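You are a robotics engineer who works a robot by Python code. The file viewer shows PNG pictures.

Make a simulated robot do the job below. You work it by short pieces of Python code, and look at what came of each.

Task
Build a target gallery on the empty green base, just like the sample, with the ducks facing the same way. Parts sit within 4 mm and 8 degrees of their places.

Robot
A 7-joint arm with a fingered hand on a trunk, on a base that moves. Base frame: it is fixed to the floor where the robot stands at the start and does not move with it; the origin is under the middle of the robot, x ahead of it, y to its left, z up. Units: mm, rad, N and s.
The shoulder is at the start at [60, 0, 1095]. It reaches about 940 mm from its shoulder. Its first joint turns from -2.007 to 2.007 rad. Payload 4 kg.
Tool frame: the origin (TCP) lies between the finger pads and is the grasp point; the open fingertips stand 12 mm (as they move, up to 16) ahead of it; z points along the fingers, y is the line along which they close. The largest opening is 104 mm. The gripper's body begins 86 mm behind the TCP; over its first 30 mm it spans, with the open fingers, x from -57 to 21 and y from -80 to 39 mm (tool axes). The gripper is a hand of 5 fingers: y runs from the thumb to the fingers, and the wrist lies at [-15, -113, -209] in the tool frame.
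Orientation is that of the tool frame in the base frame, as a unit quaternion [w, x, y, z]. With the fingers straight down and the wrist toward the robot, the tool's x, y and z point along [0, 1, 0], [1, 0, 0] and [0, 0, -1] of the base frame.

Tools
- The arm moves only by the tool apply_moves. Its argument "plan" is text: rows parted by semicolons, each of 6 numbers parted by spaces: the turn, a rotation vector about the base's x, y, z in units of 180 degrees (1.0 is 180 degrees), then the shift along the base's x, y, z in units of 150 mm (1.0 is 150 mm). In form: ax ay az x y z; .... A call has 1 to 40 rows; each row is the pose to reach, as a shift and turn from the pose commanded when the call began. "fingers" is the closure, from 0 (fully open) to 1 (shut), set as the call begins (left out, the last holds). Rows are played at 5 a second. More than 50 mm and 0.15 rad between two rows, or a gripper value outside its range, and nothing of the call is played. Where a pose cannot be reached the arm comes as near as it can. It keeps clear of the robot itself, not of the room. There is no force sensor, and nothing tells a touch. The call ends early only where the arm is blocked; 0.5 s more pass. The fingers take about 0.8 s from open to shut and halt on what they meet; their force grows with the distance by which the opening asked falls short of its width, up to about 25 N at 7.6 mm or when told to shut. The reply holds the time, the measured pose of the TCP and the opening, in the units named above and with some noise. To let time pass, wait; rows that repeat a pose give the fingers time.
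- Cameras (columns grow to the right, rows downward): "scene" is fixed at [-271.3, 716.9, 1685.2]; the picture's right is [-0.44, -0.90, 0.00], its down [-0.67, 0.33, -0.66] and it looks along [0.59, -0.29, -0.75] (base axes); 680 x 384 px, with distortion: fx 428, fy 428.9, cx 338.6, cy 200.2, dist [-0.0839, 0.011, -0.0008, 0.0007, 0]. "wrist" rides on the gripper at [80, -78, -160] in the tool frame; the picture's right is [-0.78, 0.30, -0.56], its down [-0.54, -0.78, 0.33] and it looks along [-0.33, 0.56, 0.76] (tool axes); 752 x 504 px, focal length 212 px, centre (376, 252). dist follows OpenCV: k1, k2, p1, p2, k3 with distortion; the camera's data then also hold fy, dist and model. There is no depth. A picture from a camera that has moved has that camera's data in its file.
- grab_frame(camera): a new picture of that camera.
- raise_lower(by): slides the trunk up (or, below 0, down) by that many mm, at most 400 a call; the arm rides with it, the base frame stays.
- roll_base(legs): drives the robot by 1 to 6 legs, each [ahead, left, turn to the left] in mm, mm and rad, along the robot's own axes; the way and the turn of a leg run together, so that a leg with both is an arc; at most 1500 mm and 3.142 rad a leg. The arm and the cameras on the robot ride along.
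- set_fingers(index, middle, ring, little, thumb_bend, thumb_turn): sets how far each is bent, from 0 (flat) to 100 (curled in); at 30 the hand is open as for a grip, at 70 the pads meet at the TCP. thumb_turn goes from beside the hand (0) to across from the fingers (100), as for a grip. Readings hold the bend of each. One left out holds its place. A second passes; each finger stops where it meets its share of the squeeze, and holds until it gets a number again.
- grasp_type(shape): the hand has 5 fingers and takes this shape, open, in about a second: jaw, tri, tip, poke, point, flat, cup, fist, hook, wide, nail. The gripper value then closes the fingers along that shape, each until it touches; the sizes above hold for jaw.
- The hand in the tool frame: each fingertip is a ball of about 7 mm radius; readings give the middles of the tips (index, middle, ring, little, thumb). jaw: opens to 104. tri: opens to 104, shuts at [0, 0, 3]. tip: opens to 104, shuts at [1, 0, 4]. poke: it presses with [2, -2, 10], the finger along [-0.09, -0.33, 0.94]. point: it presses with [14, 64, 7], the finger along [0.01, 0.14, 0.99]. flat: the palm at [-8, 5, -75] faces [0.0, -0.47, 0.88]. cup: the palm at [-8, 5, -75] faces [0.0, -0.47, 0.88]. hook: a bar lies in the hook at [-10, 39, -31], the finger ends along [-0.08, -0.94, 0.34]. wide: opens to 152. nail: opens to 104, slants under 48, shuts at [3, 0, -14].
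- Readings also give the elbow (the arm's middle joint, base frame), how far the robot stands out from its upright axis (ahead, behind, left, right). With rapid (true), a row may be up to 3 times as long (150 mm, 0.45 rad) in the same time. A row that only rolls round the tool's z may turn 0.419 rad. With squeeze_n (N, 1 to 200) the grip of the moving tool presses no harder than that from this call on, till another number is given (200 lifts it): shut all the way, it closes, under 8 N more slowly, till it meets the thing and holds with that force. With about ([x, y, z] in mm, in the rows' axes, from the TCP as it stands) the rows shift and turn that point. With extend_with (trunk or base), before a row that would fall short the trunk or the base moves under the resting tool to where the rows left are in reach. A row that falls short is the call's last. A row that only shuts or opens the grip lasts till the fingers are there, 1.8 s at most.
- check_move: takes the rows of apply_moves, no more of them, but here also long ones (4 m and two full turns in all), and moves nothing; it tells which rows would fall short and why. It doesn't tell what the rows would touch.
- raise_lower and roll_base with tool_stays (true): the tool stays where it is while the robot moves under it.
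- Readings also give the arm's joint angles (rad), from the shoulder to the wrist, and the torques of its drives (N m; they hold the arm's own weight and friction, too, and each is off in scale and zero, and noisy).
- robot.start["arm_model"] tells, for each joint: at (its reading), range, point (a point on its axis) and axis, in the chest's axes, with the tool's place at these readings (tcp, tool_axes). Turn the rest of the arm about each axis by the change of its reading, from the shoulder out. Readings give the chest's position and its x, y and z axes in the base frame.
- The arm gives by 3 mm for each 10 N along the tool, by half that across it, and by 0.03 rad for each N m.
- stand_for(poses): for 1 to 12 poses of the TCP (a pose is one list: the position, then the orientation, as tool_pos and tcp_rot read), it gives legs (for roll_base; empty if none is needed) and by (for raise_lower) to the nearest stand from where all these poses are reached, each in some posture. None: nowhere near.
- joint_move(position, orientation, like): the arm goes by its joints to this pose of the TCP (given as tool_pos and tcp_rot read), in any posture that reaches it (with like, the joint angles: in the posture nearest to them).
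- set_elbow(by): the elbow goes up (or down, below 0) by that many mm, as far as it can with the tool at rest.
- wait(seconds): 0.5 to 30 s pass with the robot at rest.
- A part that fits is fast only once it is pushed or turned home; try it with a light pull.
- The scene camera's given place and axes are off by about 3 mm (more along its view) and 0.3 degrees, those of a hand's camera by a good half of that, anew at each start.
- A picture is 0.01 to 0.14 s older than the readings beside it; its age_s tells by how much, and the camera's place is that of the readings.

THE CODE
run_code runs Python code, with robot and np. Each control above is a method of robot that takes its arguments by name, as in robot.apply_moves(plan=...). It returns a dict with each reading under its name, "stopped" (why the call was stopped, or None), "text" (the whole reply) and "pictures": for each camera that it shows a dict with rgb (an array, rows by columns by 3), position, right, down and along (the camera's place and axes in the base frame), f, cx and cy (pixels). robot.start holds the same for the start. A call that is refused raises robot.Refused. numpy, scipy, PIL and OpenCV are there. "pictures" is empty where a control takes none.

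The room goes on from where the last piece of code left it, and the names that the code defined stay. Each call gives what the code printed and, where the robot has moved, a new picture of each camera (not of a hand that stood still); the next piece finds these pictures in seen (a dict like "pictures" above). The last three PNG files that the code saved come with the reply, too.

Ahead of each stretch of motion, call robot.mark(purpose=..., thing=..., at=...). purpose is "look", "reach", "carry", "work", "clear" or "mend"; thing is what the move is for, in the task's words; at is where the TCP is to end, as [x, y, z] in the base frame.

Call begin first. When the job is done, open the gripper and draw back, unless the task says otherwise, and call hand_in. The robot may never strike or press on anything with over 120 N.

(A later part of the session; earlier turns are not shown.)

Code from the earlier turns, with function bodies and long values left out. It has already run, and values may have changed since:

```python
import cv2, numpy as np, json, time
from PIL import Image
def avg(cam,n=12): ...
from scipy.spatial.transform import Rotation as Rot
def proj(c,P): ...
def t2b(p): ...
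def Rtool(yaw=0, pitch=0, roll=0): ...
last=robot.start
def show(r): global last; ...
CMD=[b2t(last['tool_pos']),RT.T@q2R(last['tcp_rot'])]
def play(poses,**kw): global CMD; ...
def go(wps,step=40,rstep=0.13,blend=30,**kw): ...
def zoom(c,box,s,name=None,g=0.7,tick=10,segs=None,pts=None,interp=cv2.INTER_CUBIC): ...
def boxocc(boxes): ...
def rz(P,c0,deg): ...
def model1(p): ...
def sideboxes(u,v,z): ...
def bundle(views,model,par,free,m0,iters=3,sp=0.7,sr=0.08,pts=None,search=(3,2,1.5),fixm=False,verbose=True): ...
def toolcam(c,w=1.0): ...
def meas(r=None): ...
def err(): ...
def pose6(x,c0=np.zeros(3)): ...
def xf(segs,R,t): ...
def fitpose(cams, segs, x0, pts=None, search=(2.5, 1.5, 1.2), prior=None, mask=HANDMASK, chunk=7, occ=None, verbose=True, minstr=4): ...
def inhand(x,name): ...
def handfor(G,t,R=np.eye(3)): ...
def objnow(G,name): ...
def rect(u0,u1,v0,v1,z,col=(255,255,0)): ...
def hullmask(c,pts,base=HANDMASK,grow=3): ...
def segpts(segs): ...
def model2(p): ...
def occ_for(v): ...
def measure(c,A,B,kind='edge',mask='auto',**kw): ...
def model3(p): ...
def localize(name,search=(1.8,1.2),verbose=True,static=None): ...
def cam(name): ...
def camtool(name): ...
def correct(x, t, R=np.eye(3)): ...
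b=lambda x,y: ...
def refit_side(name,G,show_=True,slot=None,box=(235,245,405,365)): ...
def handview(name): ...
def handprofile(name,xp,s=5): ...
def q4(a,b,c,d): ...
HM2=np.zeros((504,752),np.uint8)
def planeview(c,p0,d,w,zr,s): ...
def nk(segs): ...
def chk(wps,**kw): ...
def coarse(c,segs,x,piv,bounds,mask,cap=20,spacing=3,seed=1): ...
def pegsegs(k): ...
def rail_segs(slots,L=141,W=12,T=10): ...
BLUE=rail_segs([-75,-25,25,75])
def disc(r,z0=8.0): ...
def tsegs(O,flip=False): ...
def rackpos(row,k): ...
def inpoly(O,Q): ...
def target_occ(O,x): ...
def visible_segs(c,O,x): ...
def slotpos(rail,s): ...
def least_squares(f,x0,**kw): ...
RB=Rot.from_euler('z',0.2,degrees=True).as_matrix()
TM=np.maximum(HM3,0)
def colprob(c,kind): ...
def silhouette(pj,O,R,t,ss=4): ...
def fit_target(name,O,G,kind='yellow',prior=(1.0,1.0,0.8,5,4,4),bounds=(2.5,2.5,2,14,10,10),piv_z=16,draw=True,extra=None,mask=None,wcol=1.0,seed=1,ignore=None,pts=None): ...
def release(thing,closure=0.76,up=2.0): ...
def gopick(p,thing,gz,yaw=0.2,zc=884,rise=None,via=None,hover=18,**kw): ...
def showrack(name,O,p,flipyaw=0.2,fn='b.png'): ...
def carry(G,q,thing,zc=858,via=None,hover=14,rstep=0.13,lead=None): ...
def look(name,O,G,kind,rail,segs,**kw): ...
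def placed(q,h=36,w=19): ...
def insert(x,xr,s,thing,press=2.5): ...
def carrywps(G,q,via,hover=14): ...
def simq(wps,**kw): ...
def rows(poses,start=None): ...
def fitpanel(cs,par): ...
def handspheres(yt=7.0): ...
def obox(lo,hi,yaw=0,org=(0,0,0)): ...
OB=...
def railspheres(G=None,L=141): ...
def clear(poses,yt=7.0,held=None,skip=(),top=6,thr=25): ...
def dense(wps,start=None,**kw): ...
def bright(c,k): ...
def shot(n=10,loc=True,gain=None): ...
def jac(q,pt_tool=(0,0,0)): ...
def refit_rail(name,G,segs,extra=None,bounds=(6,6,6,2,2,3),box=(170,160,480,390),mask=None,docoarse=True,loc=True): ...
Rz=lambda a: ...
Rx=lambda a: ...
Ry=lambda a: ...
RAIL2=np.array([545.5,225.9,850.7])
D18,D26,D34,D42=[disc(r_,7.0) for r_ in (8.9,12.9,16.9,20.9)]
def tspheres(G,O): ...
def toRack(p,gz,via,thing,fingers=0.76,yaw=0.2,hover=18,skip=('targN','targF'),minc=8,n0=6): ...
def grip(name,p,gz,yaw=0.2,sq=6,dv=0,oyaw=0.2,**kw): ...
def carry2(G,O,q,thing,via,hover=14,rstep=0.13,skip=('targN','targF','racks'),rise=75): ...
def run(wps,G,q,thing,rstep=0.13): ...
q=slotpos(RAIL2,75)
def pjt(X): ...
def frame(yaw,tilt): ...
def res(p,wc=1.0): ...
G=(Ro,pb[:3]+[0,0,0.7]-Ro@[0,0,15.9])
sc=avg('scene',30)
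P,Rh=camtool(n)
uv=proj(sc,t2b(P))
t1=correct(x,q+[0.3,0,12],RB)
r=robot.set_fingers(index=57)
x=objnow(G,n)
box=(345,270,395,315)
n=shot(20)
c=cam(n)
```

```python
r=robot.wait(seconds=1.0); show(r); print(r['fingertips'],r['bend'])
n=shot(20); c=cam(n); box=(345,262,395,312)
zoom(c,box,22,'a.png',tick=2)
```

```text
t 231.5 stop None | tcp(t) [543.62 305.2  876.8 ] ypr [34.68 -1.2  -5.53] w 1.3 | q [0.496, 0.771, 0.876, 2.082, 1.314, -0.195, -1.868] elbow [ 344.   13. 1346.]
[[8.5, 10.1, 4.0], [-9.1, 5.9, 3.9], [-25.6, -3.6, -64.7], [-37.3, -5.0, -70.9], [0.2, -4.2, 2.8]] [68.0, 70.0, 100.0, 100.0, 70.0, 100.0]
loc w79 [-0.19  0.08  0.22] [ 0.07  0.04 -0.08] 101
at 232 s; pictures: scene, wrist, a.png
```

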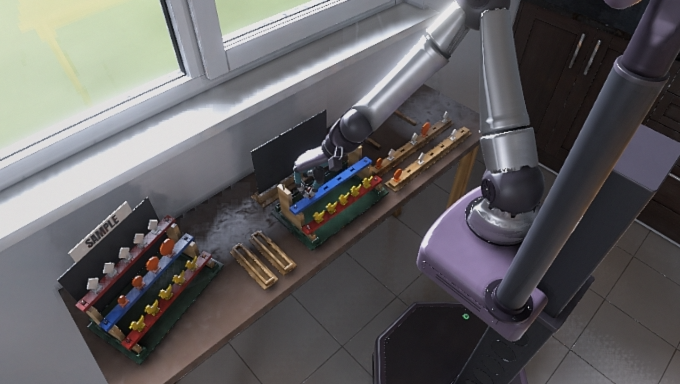

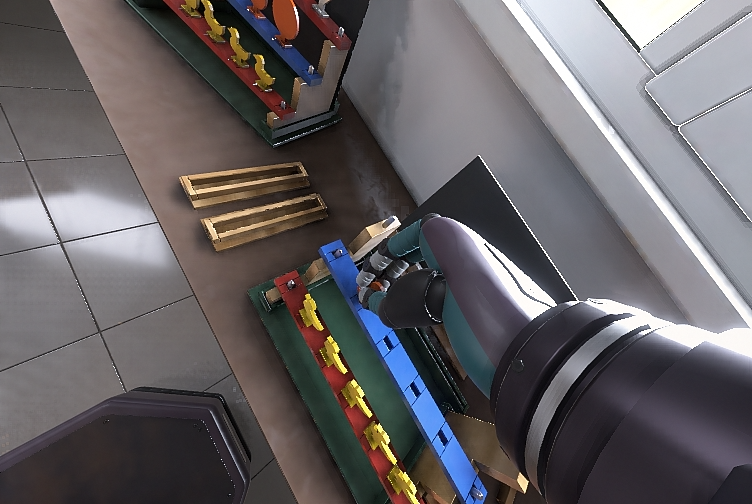

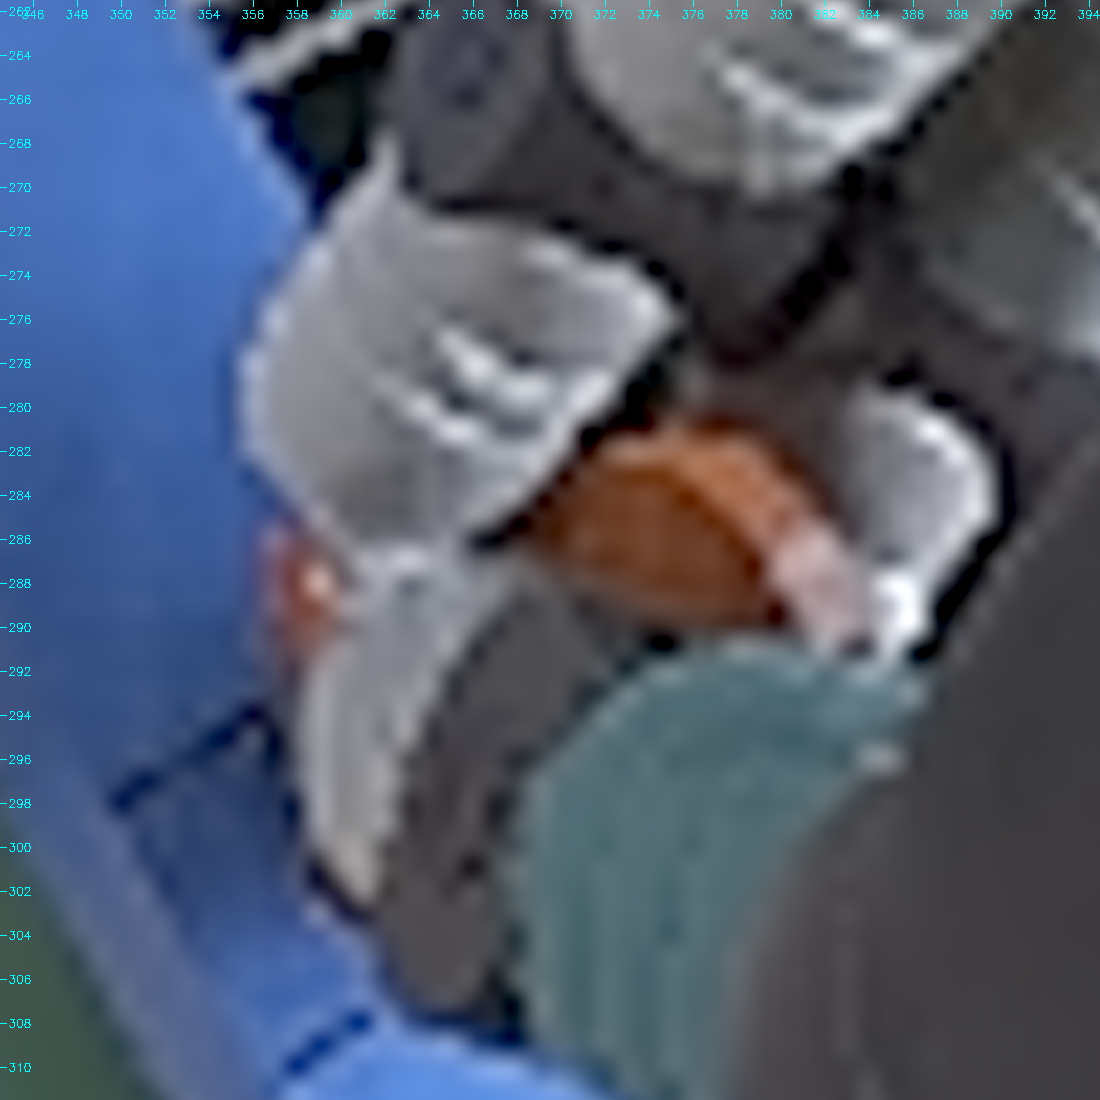

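```python
c=cam(n); P,Rh=camtool(n); tips=np.array(last['fingertips'])
f=c['f32']; print(np.round((f[...,0]-f[...,2])[283:295,354:363]).astype(int))
front=np.array([(371.3,283.2),(373.3,282.6),(375.5,283.3),(377.6,285.0),(379.2,287.2),(380.3,289.5)])
back=np.array([(373.6,281.0),(376,280.4),(378.5,281.2),(381,283.6),(383,286.6),(384.2,289.6)])
F0=np.array([[0,1,0],[1,0,0],[0,0,-1.]])
def Gof(p):
    Ro=frame(p[3],p[4])@Rot.from_euler('y',p[5],degrees=True).as_matrix()@F0; return Ro,p[:3]-Ro@[0,0,15.9]
def res2(p,corner,cw=0.9):
    out=list(res(p)); Ro,to=Gof(p)
    a=pjt(Ro@[-6.7,9,0]+to); b=pjt(Ro@[-6.7,-9,0]+to); e=(b-a)/np.linalg.norm(b-a); nn=np.array([-e[1],e[0]])
    out+=[((np.array(q_)-a)@nn)/0.5 for q_ in [(356.7,288.2),(357.2,290),(358.1,291.7)]]
    out+=list((a-corner)/cw)
    for k in (1,4):
        l=Ro.T@(tips[k]-to); d=np.linalg.norm(np.maximum(np.abs(l-[0,0,1.35])-[6.7,9,1.35],0)); out.append(min(d-5.8,0)/0.7)
    return np.array(out)
ims=[]
for corner in [(356.3,286.3),(356.0,287.5),(355.8,285)]:
    best=min((least_squares(res2,np.array([-4.5,0.5,z0,y0,0,5.]),args=(np.array(corner),)) for y0 in (25,40) for z0 in (-4,0)),key=lambda s:s.cost)
    pb=best.x; sdv=np.sqrt(np.diag(np.linalg.inv(best.jac.T@best.jac))); xx=objnow(Gof(pb),n)
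    print(round(best.cost,1),pb.round(1),sdv.round(1),'world',xx,'tab',pose6(xx)[0]@[0,0,-9]+xx[:3])
    ims.append(zoom(c,(345,272,395,312),11,None,tick=5,segs=nk(xf(tsegs(D18),*pose6(xx)))))
Image.fromarray(np.hstack(ims)).save('a.png'); print(q)
```

```text
[[-97 -91 -72 -45 -22  -9  -6  -6  -6]
 [-96 -94 -83 -60 -32 -12  -6  -5  -6]
 [-93 -92 -79 -53 -26 -10  -6  -6  -8]
 [-91 -86 -63 -23   4   5  -4  -9 -11]
 [-87 -81 -51   1  33  25   2 -11 -15]
 [-84 -78 -49   5  45  43  12 -10 -17]
 [-78 -73 -48   0  45  48  16  -9 -16]
 [-73 -66 -44  -4  34  38  11 -10 -15]
 [-69 -63 -43 -11  17  18   2 -10 -13]
 [-67 -62 -45 -20  -1   1  -7 -11 -12]
 [-63 -58 -43 -24 -10  -8 -10 -11 -11]
 [-56 -48 -24 -21 -13 -10 -10 -10 -10]]
6.9 [-4.3  1.5 -1.8 36.5  5.8  7.4] [0.4 0.4 0.9 2.7 1.6 3.4] world [544.48 305.55 862.82  11.33   9.86  -2.47] tab [542.98 307.34 854.13]
6.6 [-4.3  1.5 -1.9 37.1  5.1  3.4] [0.4 0.4 0.9 2.3 1.7 3.3] world [544.58 304.41 862.77   7.39   9.31  -2.7 ] tab [543.15 305.6  853.96]
7.5 [-4.2  1.6 -1.6 35.6  6.7 12.7] [0.4 0.4 0.8 2.7 1.7 3.8] world [544.3  307.07 863.03  16.67  10.74  -2.02] tab [542.69 309.67 854.56]
[545.24 300.9  850.7 ]
at 232 s; pictures: a.png
```

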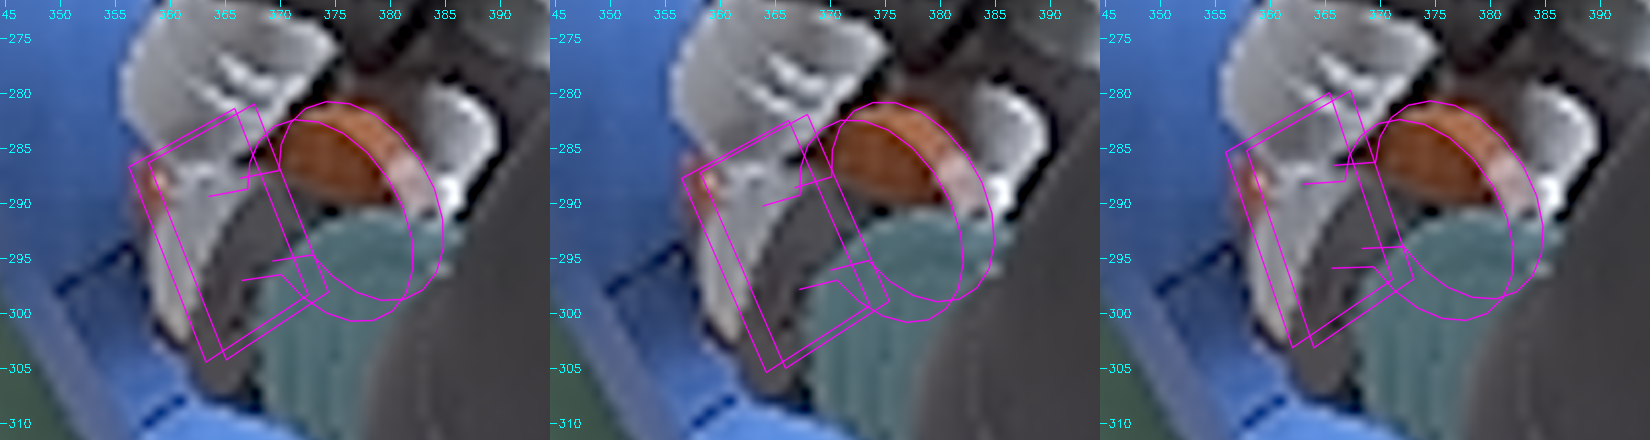

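```python
best=min((least_squares(res2,np.array([-4.5,0.5,z0,y0,0,5.]),args=(np.array((356.3,286.3)),)) for y0 in (25,40) for z0 in (-4,0)),key=lambda s:s.cost)
G=Gof(best.x); x=objnow(G,n)
xr=fitpose([c],BLUE,np.r_[RAIL2,0,0,0.2],search=(2,1.2,1.0),prior=[2,2,0.15,0.1,0.3,0.2],minstr=2.5,mask=TM); q=pose6(xr)[0]@[0,75,0]+xr[:3]; print(q)
x_=x.copy(); x_[3:]*=0.85
Rx_,_=pose6(x_); tab=pose6(x)[0]@[0,0,-9]+x[:3]; x_[:3]=tab-Rx_@[0,0,-9]
t1=correct(x_,q+[0,0,11.5],RB); print(t1[0]); clear([t1,(t1[0]-[0,0,12],t1[1])],10,thr=20)
r=go([t1+(3,)],rstep=0.06); print(r['fingertips'],r['bend'])
n=shot(20); c=cam(n); x=objnow(G,n); print(x,'tab',pose6(x)[0]@[0,0,-9]+x[:3])
box=(345,270,395,315)
Image.fromarray(np.hstack([zoom(c,box,16,None,tick=2,segs=nk(xf(tsegs(D18),*pose6(x)))+[s[:2]+((0,255,255),) for s in xf(BLUE,*pose6(xr))]),zoom(c,box,16,None,tick=2)])).save('a.png')
```

```text
fit [545.56 226.21 850.84  -0.05  -0.25   0.16] sd [0.07 0.11 0.12 0.07 0.24 0.04] n [121] rms 0.51
[545.35 301.21 850.78]
[543.56 302.31 874.41]
    rail2 (-1.1, 'finger', [544, 302, 862])
    sideL (11.3, 'finger', [544, 302, 862])
t 233.2 stop None | tcp(t) [541.66 302.87 874.1 ] ypr [36.77  0.12  6.96] w 3.5 | q [0.476, 0.81, 0.969, 2.145, 1.033, -0.475, -1.716] elbow [ 354.   17. 1338.]
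   err [-1.9   0.56 -0.31] [0.07 0.04 0.01] rows 5 torq [0.71, -13.67, 3.97, -3.03, -0.46, -0.07, 0.04]
[[7.5, 13.7, 3.8], [-9.0, 7.6, 4.3], [-25.6, -3.6, -64.7], [-37.3, -5.0, -70.9], [0.2, -4.2, 2.8]] [65.0, 70.0, 100.0, 100.0, 70.0, 100.0]
loc w80 [ 0.39 -0.29 -0.09] [ 0.02 -0.03  0.01] 90
[545.64 300.83 860.65   1.86   1.44  -0.15] tab [545.41 301.13 851.66]
at 233 s; pictures: scene, wrist, a.png
```

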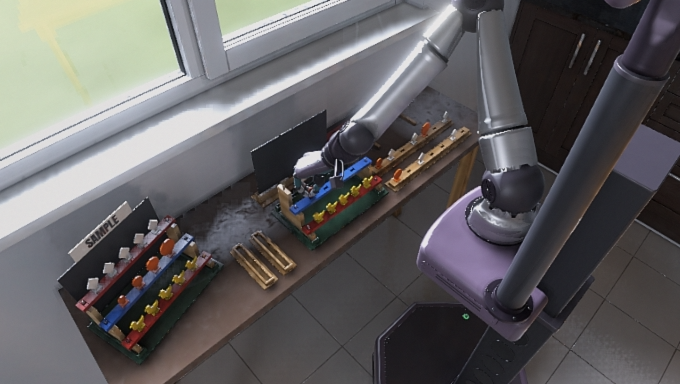

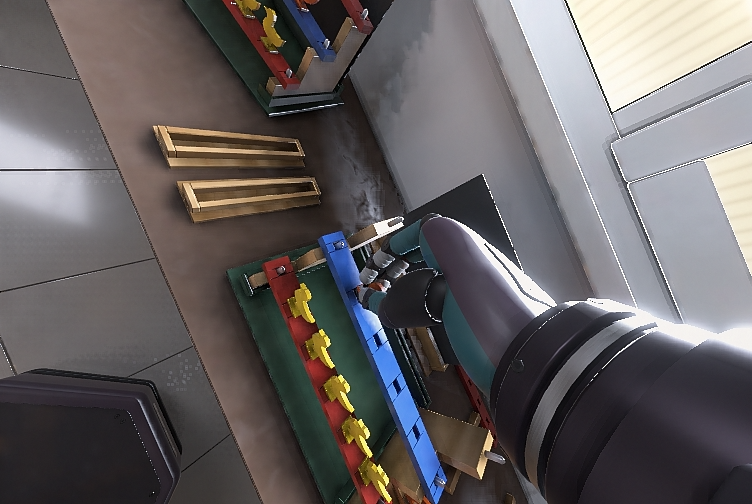

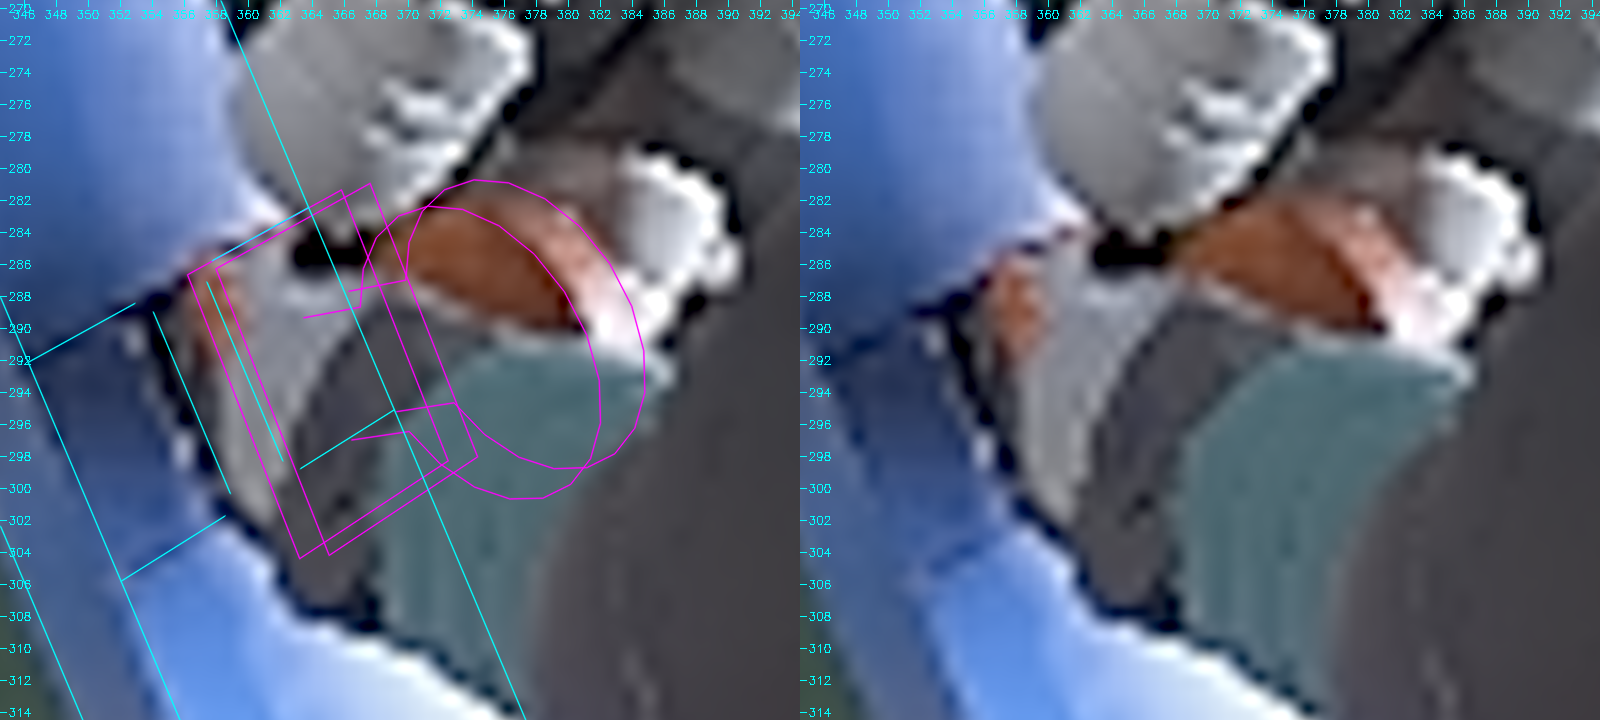

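```python
robot.mark(purpose='work',thing='smallest disc into its slot',at=t2b(meas()[0]-[0,0,10]).tolist())
P0=CMD[0].copy()
r=play([(P0+[0.2,0,-dz],CMD[1]) for dz in (2,4,6.5,9,11)]); print(r['fingertips'],r['bend'])
n=shot(20); c=cam(n); x=objnow(G,n); print(x)
xs_=np.r_[q,0,0,0.16]
Image.fromarray(np.hstack([zoom(c,box,16,None,tick=2,segs=nk(xf(tsegs(D18),*pose6(xs_)))+[s[:2]+((0,255,255),) for s in xf(BLUE,*pose6(xr))][:5]),zoom(c,box,16,None,tick=2)])).save('a.png')
```

```text
t 234.9 stop None | tcp(t) [543.13 303.26 866.7 ] ypr [36.89  0.18  7.18] w 5.1 | q [0.471, 0.846, 0.962, 2.145, 0.979, -0.499, -1.688] elbow [ 363.   13. 1330.]
   err [-0.63  0.95  3.29] [-0.06 -0.14  0.12] rows 5 torq [1.0, -12.69, 1.09, -2.37, -0.07, -0.42, -0.12]
[[6.3, 14.1, 5.0], [-9.0, 5.8, 3.3], [-25.6, -3.6, -64.7], [-37.3, -5.0, -70.9], [0.3, -4.2, 3.0]] [64.0, 70.0, 100.0, 100.0, 70.0, 100.0]
loc w81 [-0.76 -0.22 -0.26] [ 0.05  0.07 -0.01] 88
[545.07 301.27 852.5    1.77   1.37  -0.06]
at 235 s; pictures: scene, wrist, a.png
```

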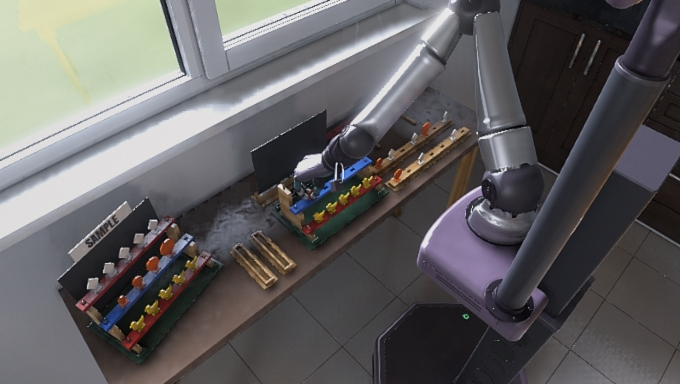

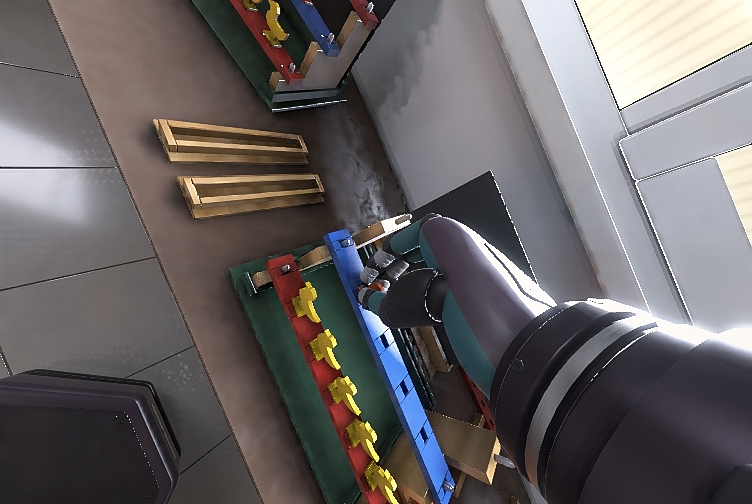

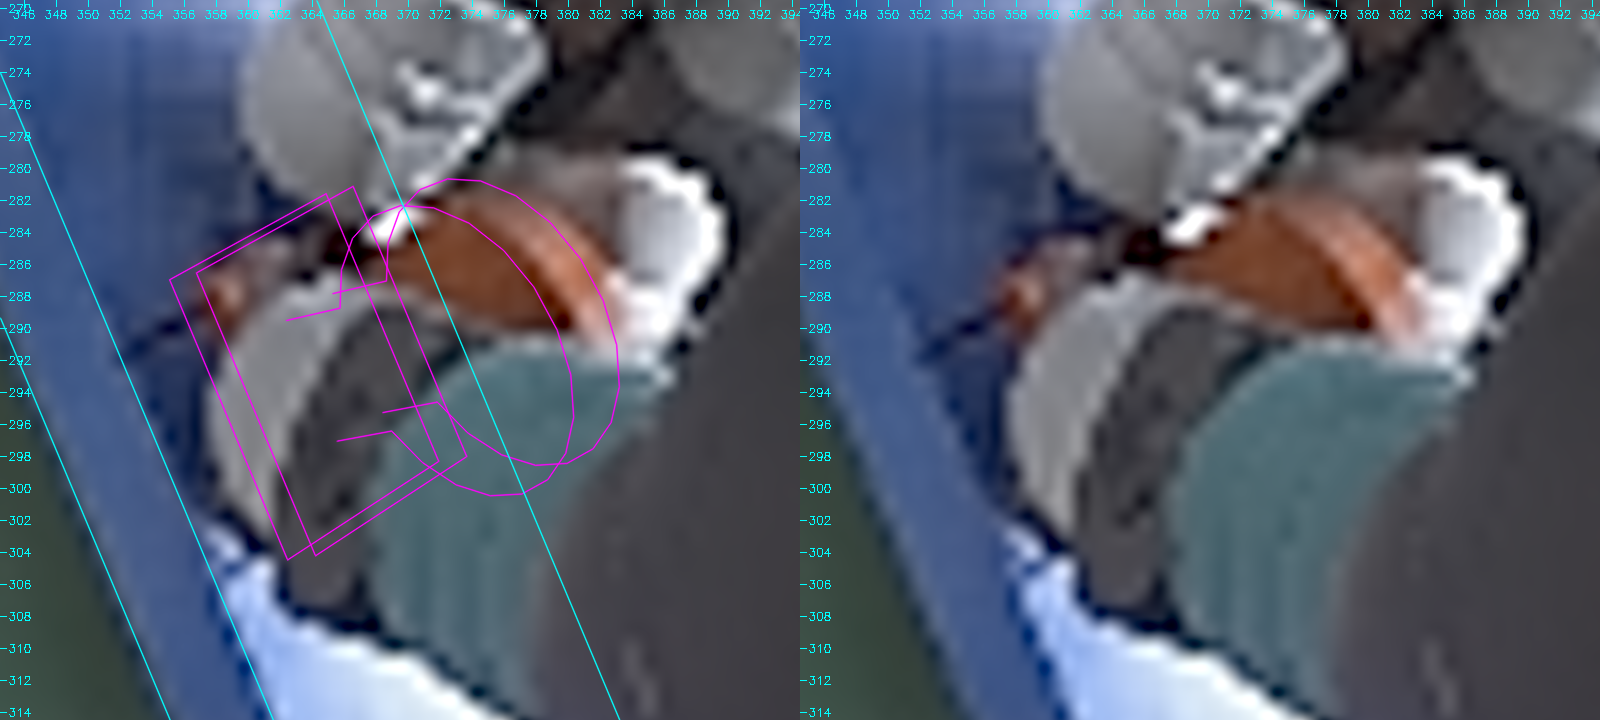

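```python
r=release('smallest disc',up=2.5); print(r['fingertips'],r['bend'],r['shape'])
n=shot(20); c=cam(n)
box2=(340,262,400,315)
Image.fromarray(np.hstack([zoom(c,box2,13,None,tick=5,segs=nk(xf(visible_segs(c,D18,xs_),*pose6(xs_)))),zoom(c,box2,13,None,tick=5)])).save('a.png')
```

```text
t 235.9 stop None | tcp(t) [543.45 300.87 867.7 ] ypr [36.77  0.12  6.96] w 25.5 | q [0.476, 0.838, 0.96, 2.147, 0.986, -0.49, -1.689] elbow [ 363.   13. 1329.]
   err [-0.3  -1.45  0.79] [0.07 0.04 0.01] rows 2 torq [0.51, -14.47, 3.84, -2.78, -0.42, -0.05, 0.0]
[[7.3, 20.7, 4.3], [-9.2, 20.5, 4.0], [-24.8, -7.0, -59.1], [-36.7, -8.0, -64.8], [-0.3, -20.4, 2.7]] [59.0, 59.0, 97.0, 99.0, 62.0, 100.0] tri
loc w82 [ 0.16 -0.12 -0.28] [-0.07 -0.02  0.03] 75
at 236 s; pictures: scene, wrist, a.png
```

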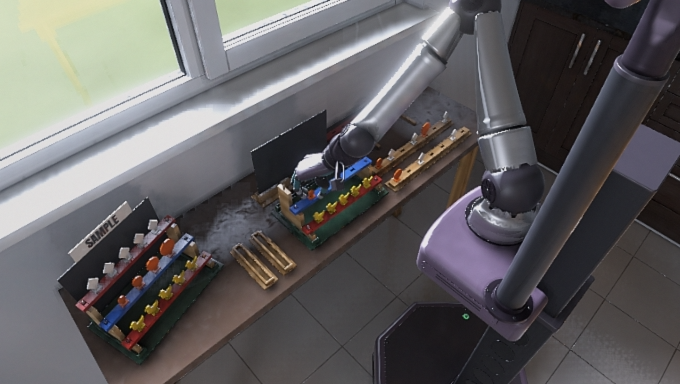

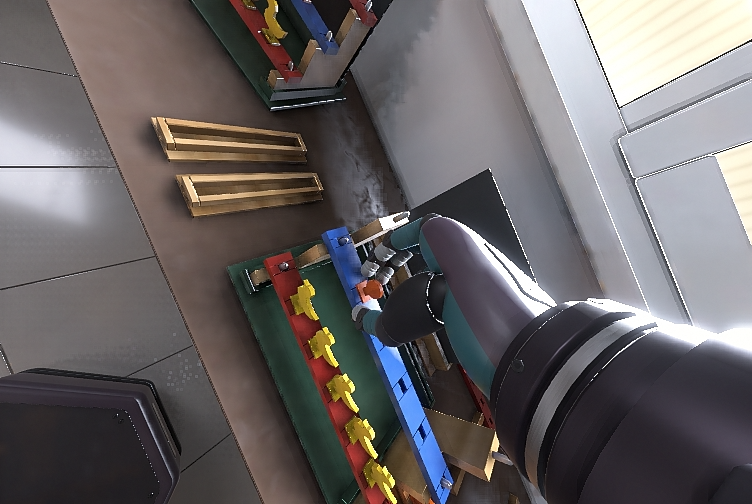

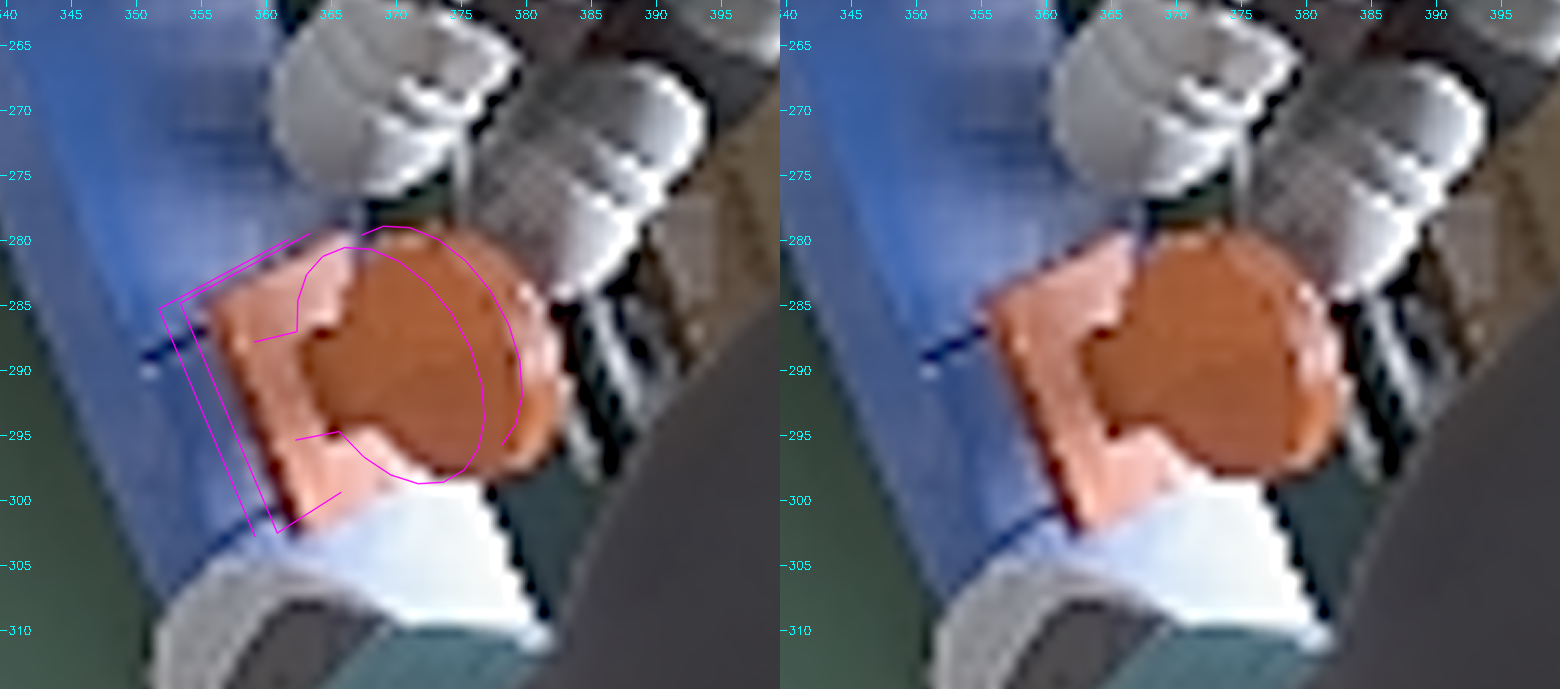

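```python
xr=fitpose([c],BLUE,np.r_[RAIL2,0,0,0.2],search=(2.5,1.2,1.0),prior=[2,2,0.15,0.1,0.3,0.2],minstr=2.5,mask=HM2,occ=boxocc([(q+[-7.5,-10,0.1],q+[7.5,10,30])])); q=pose6(xr)[0]@[0,75,0]+xr[:3]; print(q)
pts=[(0,[-6.7,9,0],(355.4,284.5)),(0,[-6.7,-9,0],(362,302.8)),(0,[-6.7,9,2.7],(357,283.7)),(0,[-6.7,-9,2.7],(363.5,302.6)),(0,[-2,3.9,2.7],(362.7,287.3)),(0,[-2,-3.9,2.7],(364.8,295.3))]
xd=fitpose([c],visible_segs(c,D18,xs_),np.r_[q+[0,0,2],0,0,0],pts=pts,search=(1.2,1.0),prior=[3,3,4,8,15,8],mask=np.zeros_like(HM2),minstr=3,chunk=4)
print('tab',pose6(xd)[0]@[0,0,-9]+xd[:3])
Image.fromarray(np.hstack([zoom(c,box2,13,None,tick=5,segs=nk(xf(visible_segs(c,D18,xd),*pose6(xd)))+[s[:2]+((0,255,255),) for s in xf(BLUE,*pose6(xr))]),zoom(c,box2,13,None,tick=5)])).save('a.png')
```

```text
fit [547.4  225.23 851.08  -0.13  -0.3    0.09] sd [0.09 0.14 0.12 0.07 0.23 0.06] n [114] rms 0.64
[547.29 300.23 850.91]
fit [545.73 300.47 854.88   0.11   1.74  -3.88] sd [1.57 0.42 2.15 3.16 8.13 2.11] n [5] rms 0.53
tab [545.46 300.49 845.89]
at 236 s; pictures: a.png
```

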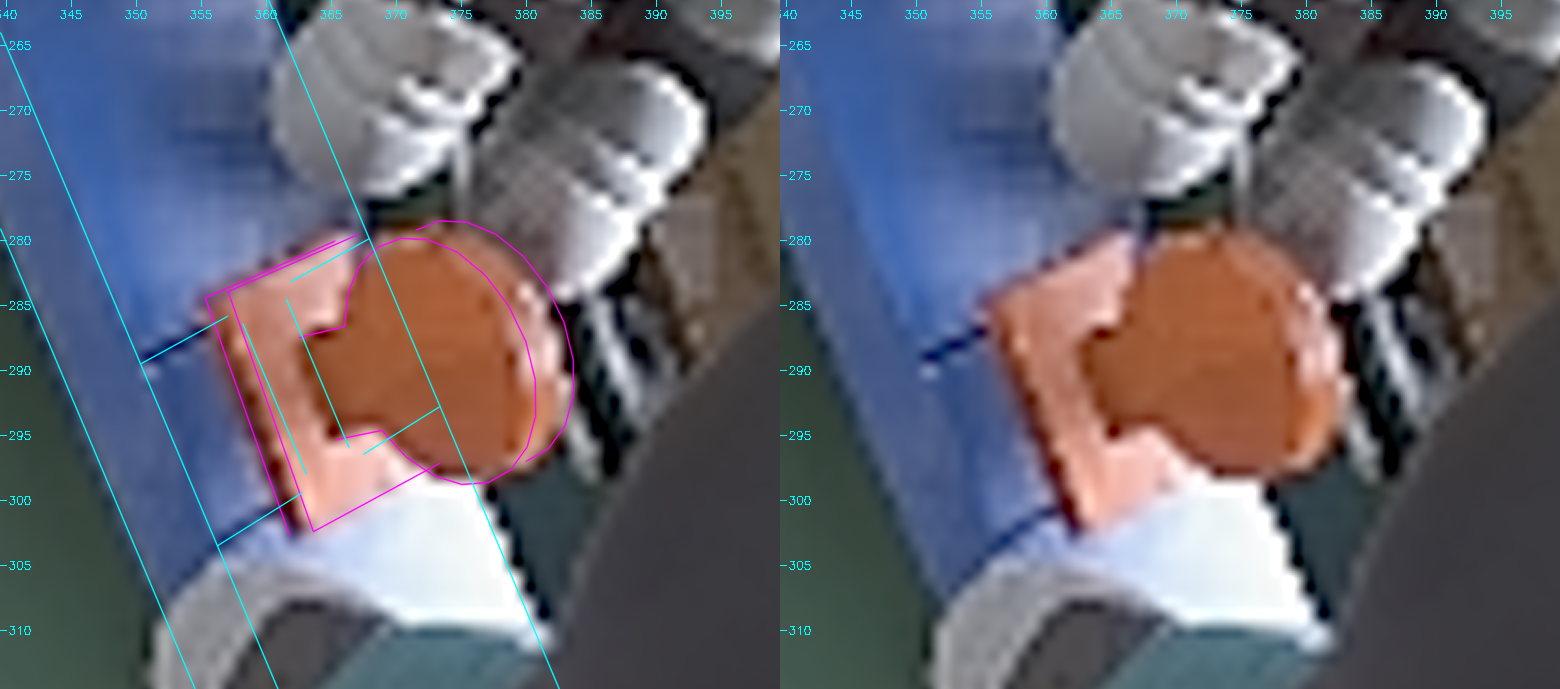

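```python
xd=fitpose([c],visible_segs(c,D18,xs_),np.r_[q,0,0,0],pts=pts,search=(1.2,1.0),prior=[0.4,0.8,4,3,2,3],mask=np.zeros_like(HM2),minstr=2,chunk=3)
xs_=np.r_[q,0,0,0.1]
Image.fromarray(np.hstack([zoom(c,box2,13,None,tick=5,segs=nk(xf(visible_segs(c,D18,xd),*pose6(xd)))),zoom(c,box2,13,None,tick=5,segs=nk(xf(visible_segs(c,D18,xs_),*pose6(xs_))))])).save('a.png')
```

```text
fit [547.24 300.21 853.1    0.56   0.05  -2.73] sd [0.39 0.22 0.68 2.2  1.96 1.59] n [5] rms 0.61
at 236 s; pictures: a.png
```

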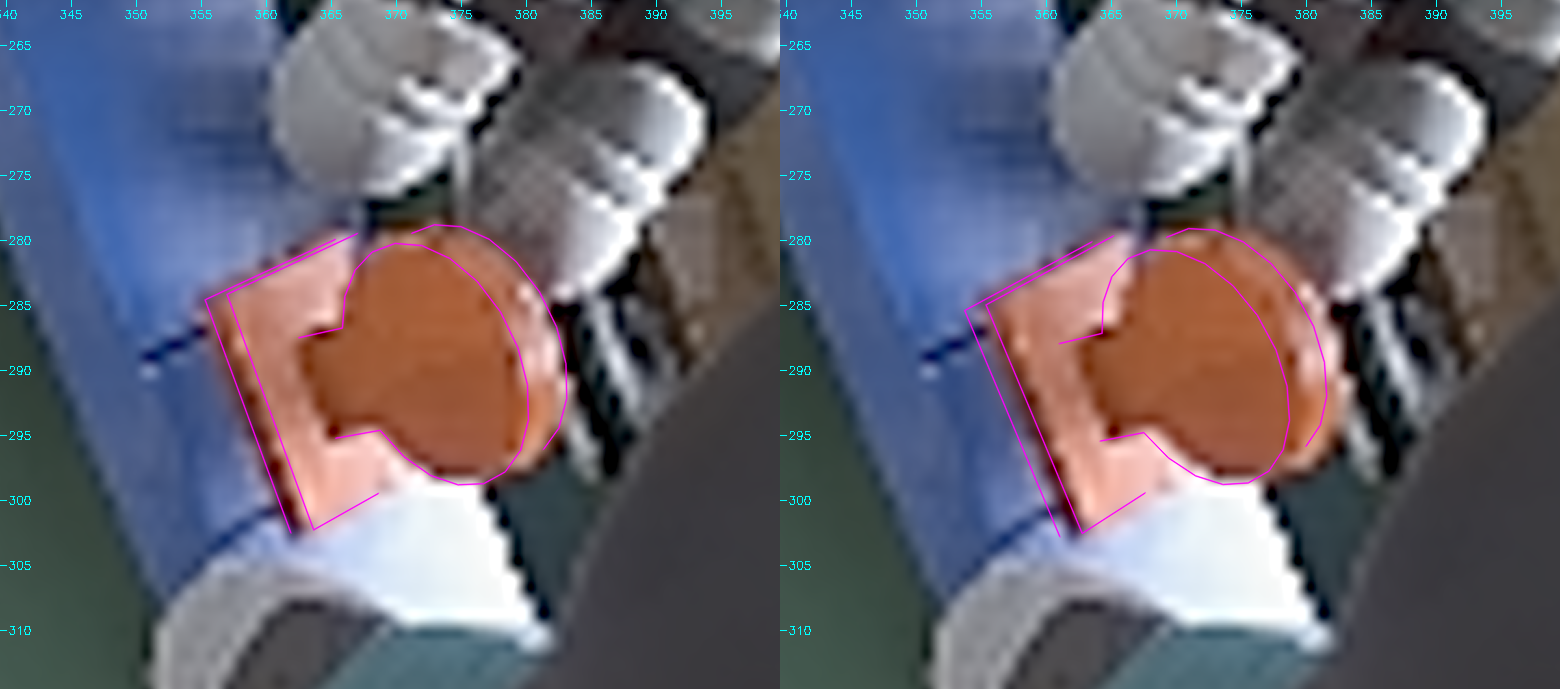

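```python
RAIL2=xr[:3].copy(); RAIL2[2]=850.8
placed(q,h=26,w=10); OB['d1']=obox(q+[-7,-10,0],q+[7,10,26]); Q18=q.copy()
p=rackpos('F',1)+[0,0.5,0]
via=[(np.r_[CMD[0][:2],905],None,25),([528,130,920],Rtool(0.2)),([535,50,915],None)]
n=toRack(p,23.7,via,'26 mm disc',fingers=0.76,n0=8)
showrack(n,D26,p,0.2)
```

```text
t 240.0 stop None | tcp(t) [554.77  29.72 814.9 ] ypr [ 0.45 -0.07 -0.09] w 26.0 | q [1.131, 1.007, 0.89, 2.128, 0.74, -0.442, -1.522] elbow [ 256. -138. 1283.]
   err [-1.53  0.42 -1.6 ] [0.09 0.07 0.25] rows 14 torq [0.48, -15.76, 4.49, -1.28, -0.49, -0.14, 0.04]
[[8.4, 18.8, 3.6], [-9.2, 19.6, 3.9], [-25.3, -7.8, -54.9], [-35.5, -8.1, -61.3], [-0.3, -20.4, 2.7]]
loc w83 [-0.22  0.47 -0.09] [0.   0.02 0.01] 123
at 240 s; pictures: scene, wrist, b.png
```

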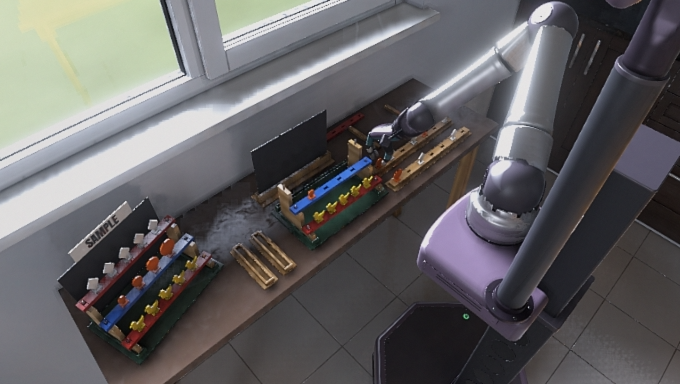

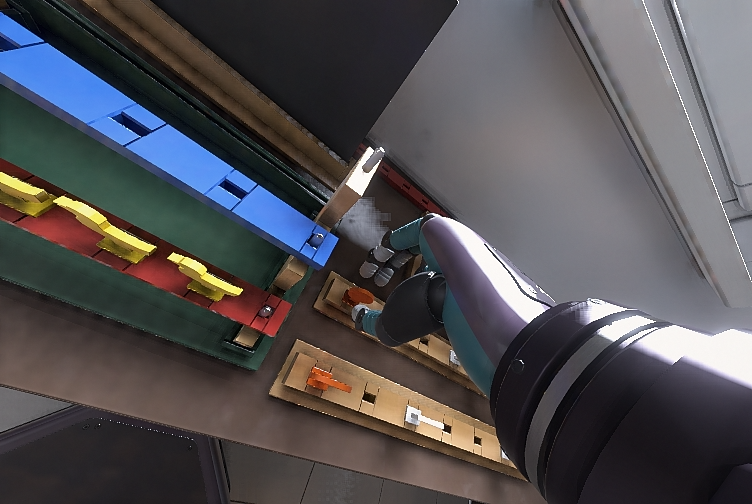

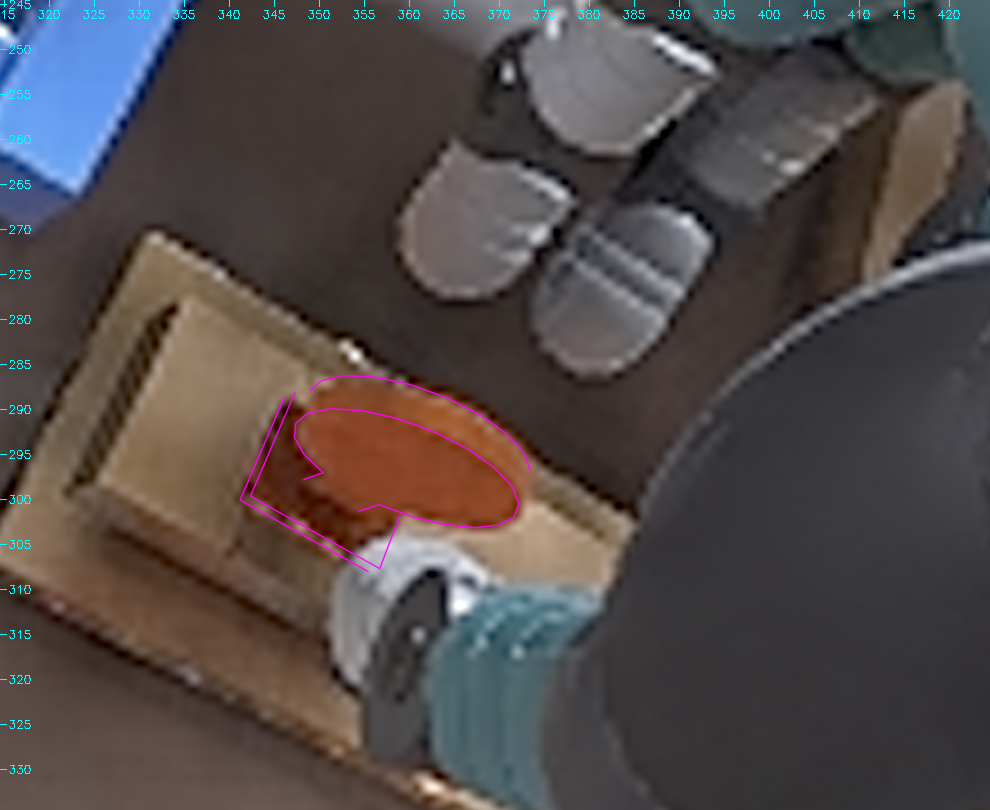

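```python
G,n=grip(n,p,25.0,dv=0)
q=slotpos(RAIL2,25)
wps=carry2(G,D26,q,'',[handfor(G,[535,70,895],RB),handfor(G,[532,130,897],RB)],rise=85)
n=run(wps,G,q,'26 mm disc to the blue rail')
x,G,xr=look(n,D26,G,'orange',RAIL2,BLUE); print(x,xr,G[1])
c=cam(n); q1=pose6(xr)[0]@[0,75,0]+xr[:3]; xs_=np.r_[q1,0,0,0.1]; uv=proj(c,t2b(q1+[0,0,8])); bx=(int(uv[0])-25,int(uv[1])-25,int(uv[0])+25,int(uv[1])+25)
Image.fromarray(np.hstack([zoom(c,bx,14,None,tick=5,segs=nk(xf(visible_segs(c,D18,xs_),*pose6(xs_)))+[s[:2]+((0,255,255),) for s in xf(BLUE,*pose6(xr))][:5]),zoom(c,bx,14,None,tick=5)])).save('b.png')
```

```text
shift [  0.73  -1.   -15.52]
t 241.0 stop None | tcp(t) [555.69  28.61 800.  ] ypr [ 0.45 -0.07 -0.09] w 26.0 | q [1.136, 1.07, 0.888, 2.112, 0.702, -0.473, -1.531] elbow [ 263. -146. 1265.]
   err [-1.34  0.31 -0.98] [0.09 0.07 0.25] rows 3 torq [0.15, -15.34, 4.28, -1.42, -0.51, -0.12, -0.05]
t 242.8 stop None | tcp(t) [555.87  28.87 799.8 ] ypr [ 0.45 -0.07 -0.09] w 0.0 | q [1.136, 1.072, 0.888, 2.112, 0.7, -0.473, -1.531] elbow [ 263. -146. 1265.]
   err [-1.15  0.57 -1.18] [0.09 0.07 0.25] rows 1 torq [0.92, -15.32, 4.05, -1.06, -0.39, -0.18, -0.05]
[[8.9, 2.9, 3.6], [-9.2, 7.9, 2.7], [-24.9, -6.6, -61.2], [-36.1, -6.5, -67.4], [-0.1, -11.0, 2.8]] [68.0, 70.0, 99.0, 100.0, 68.0, 100.0]
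loc w84 [-0.09  0.34 -0.11] [0.01 0.   0.01] 123
in hand [-0.01 -1.7  25.04]
    rail2 (3.8, 'held', [551, 250, 890])
t 247.0 stop None | tcp(t) [550.01 248.54 890.9 ] ypr [ 0.45 -0.07 -0.09] w 0.0 | q [0.496, 0.71, 0.958, 2.18, 1.208, -0.684, -1.243] elbow [ 330.   24. 1359.]
   err [-0.83 -1.67  1.06] [-0.   -0.    0.02] rows 15 torq [0.99, -12.92, 2.77, -3.31, -0.65, -0.19, 0.05]
[[8.9, 2.9, 3.6], [-9.2, 7.9, 2.7], [-25.2, -4.0, -66.1], [-37.4, -5.3, -69.1], [-0.2, -9.9, 3.0]] [68.0, 70.0, 100.0, 100.0, 68.0, 100.0]
loc w85 [-0.09  0.33  0.06] [-0.03 -0.02  0.03] 111
fit [545.86 225.38 851.03  -0.05  -0.23   0.13] sd [0.07 0.1  0.13 0.08 0.26 0.04] n [80] rms 0.55
target [546.12 248.12 865.94   1.78   4.82   8.59] change [-0.82 -1.39 -0.04  1.84  4.84  8.35] score [-66.6  18.7   2.1] tab tip [545.34 248.34 856.97]
[546.12 248.12 865.94   1.78   4.82   8.59] [545.86 225.38 851.03  -0.05  -0.23   0.13] [-0.98 -3.9  25.02]
at 247 s; pictures: scene, wrist, a.png, b.png
```

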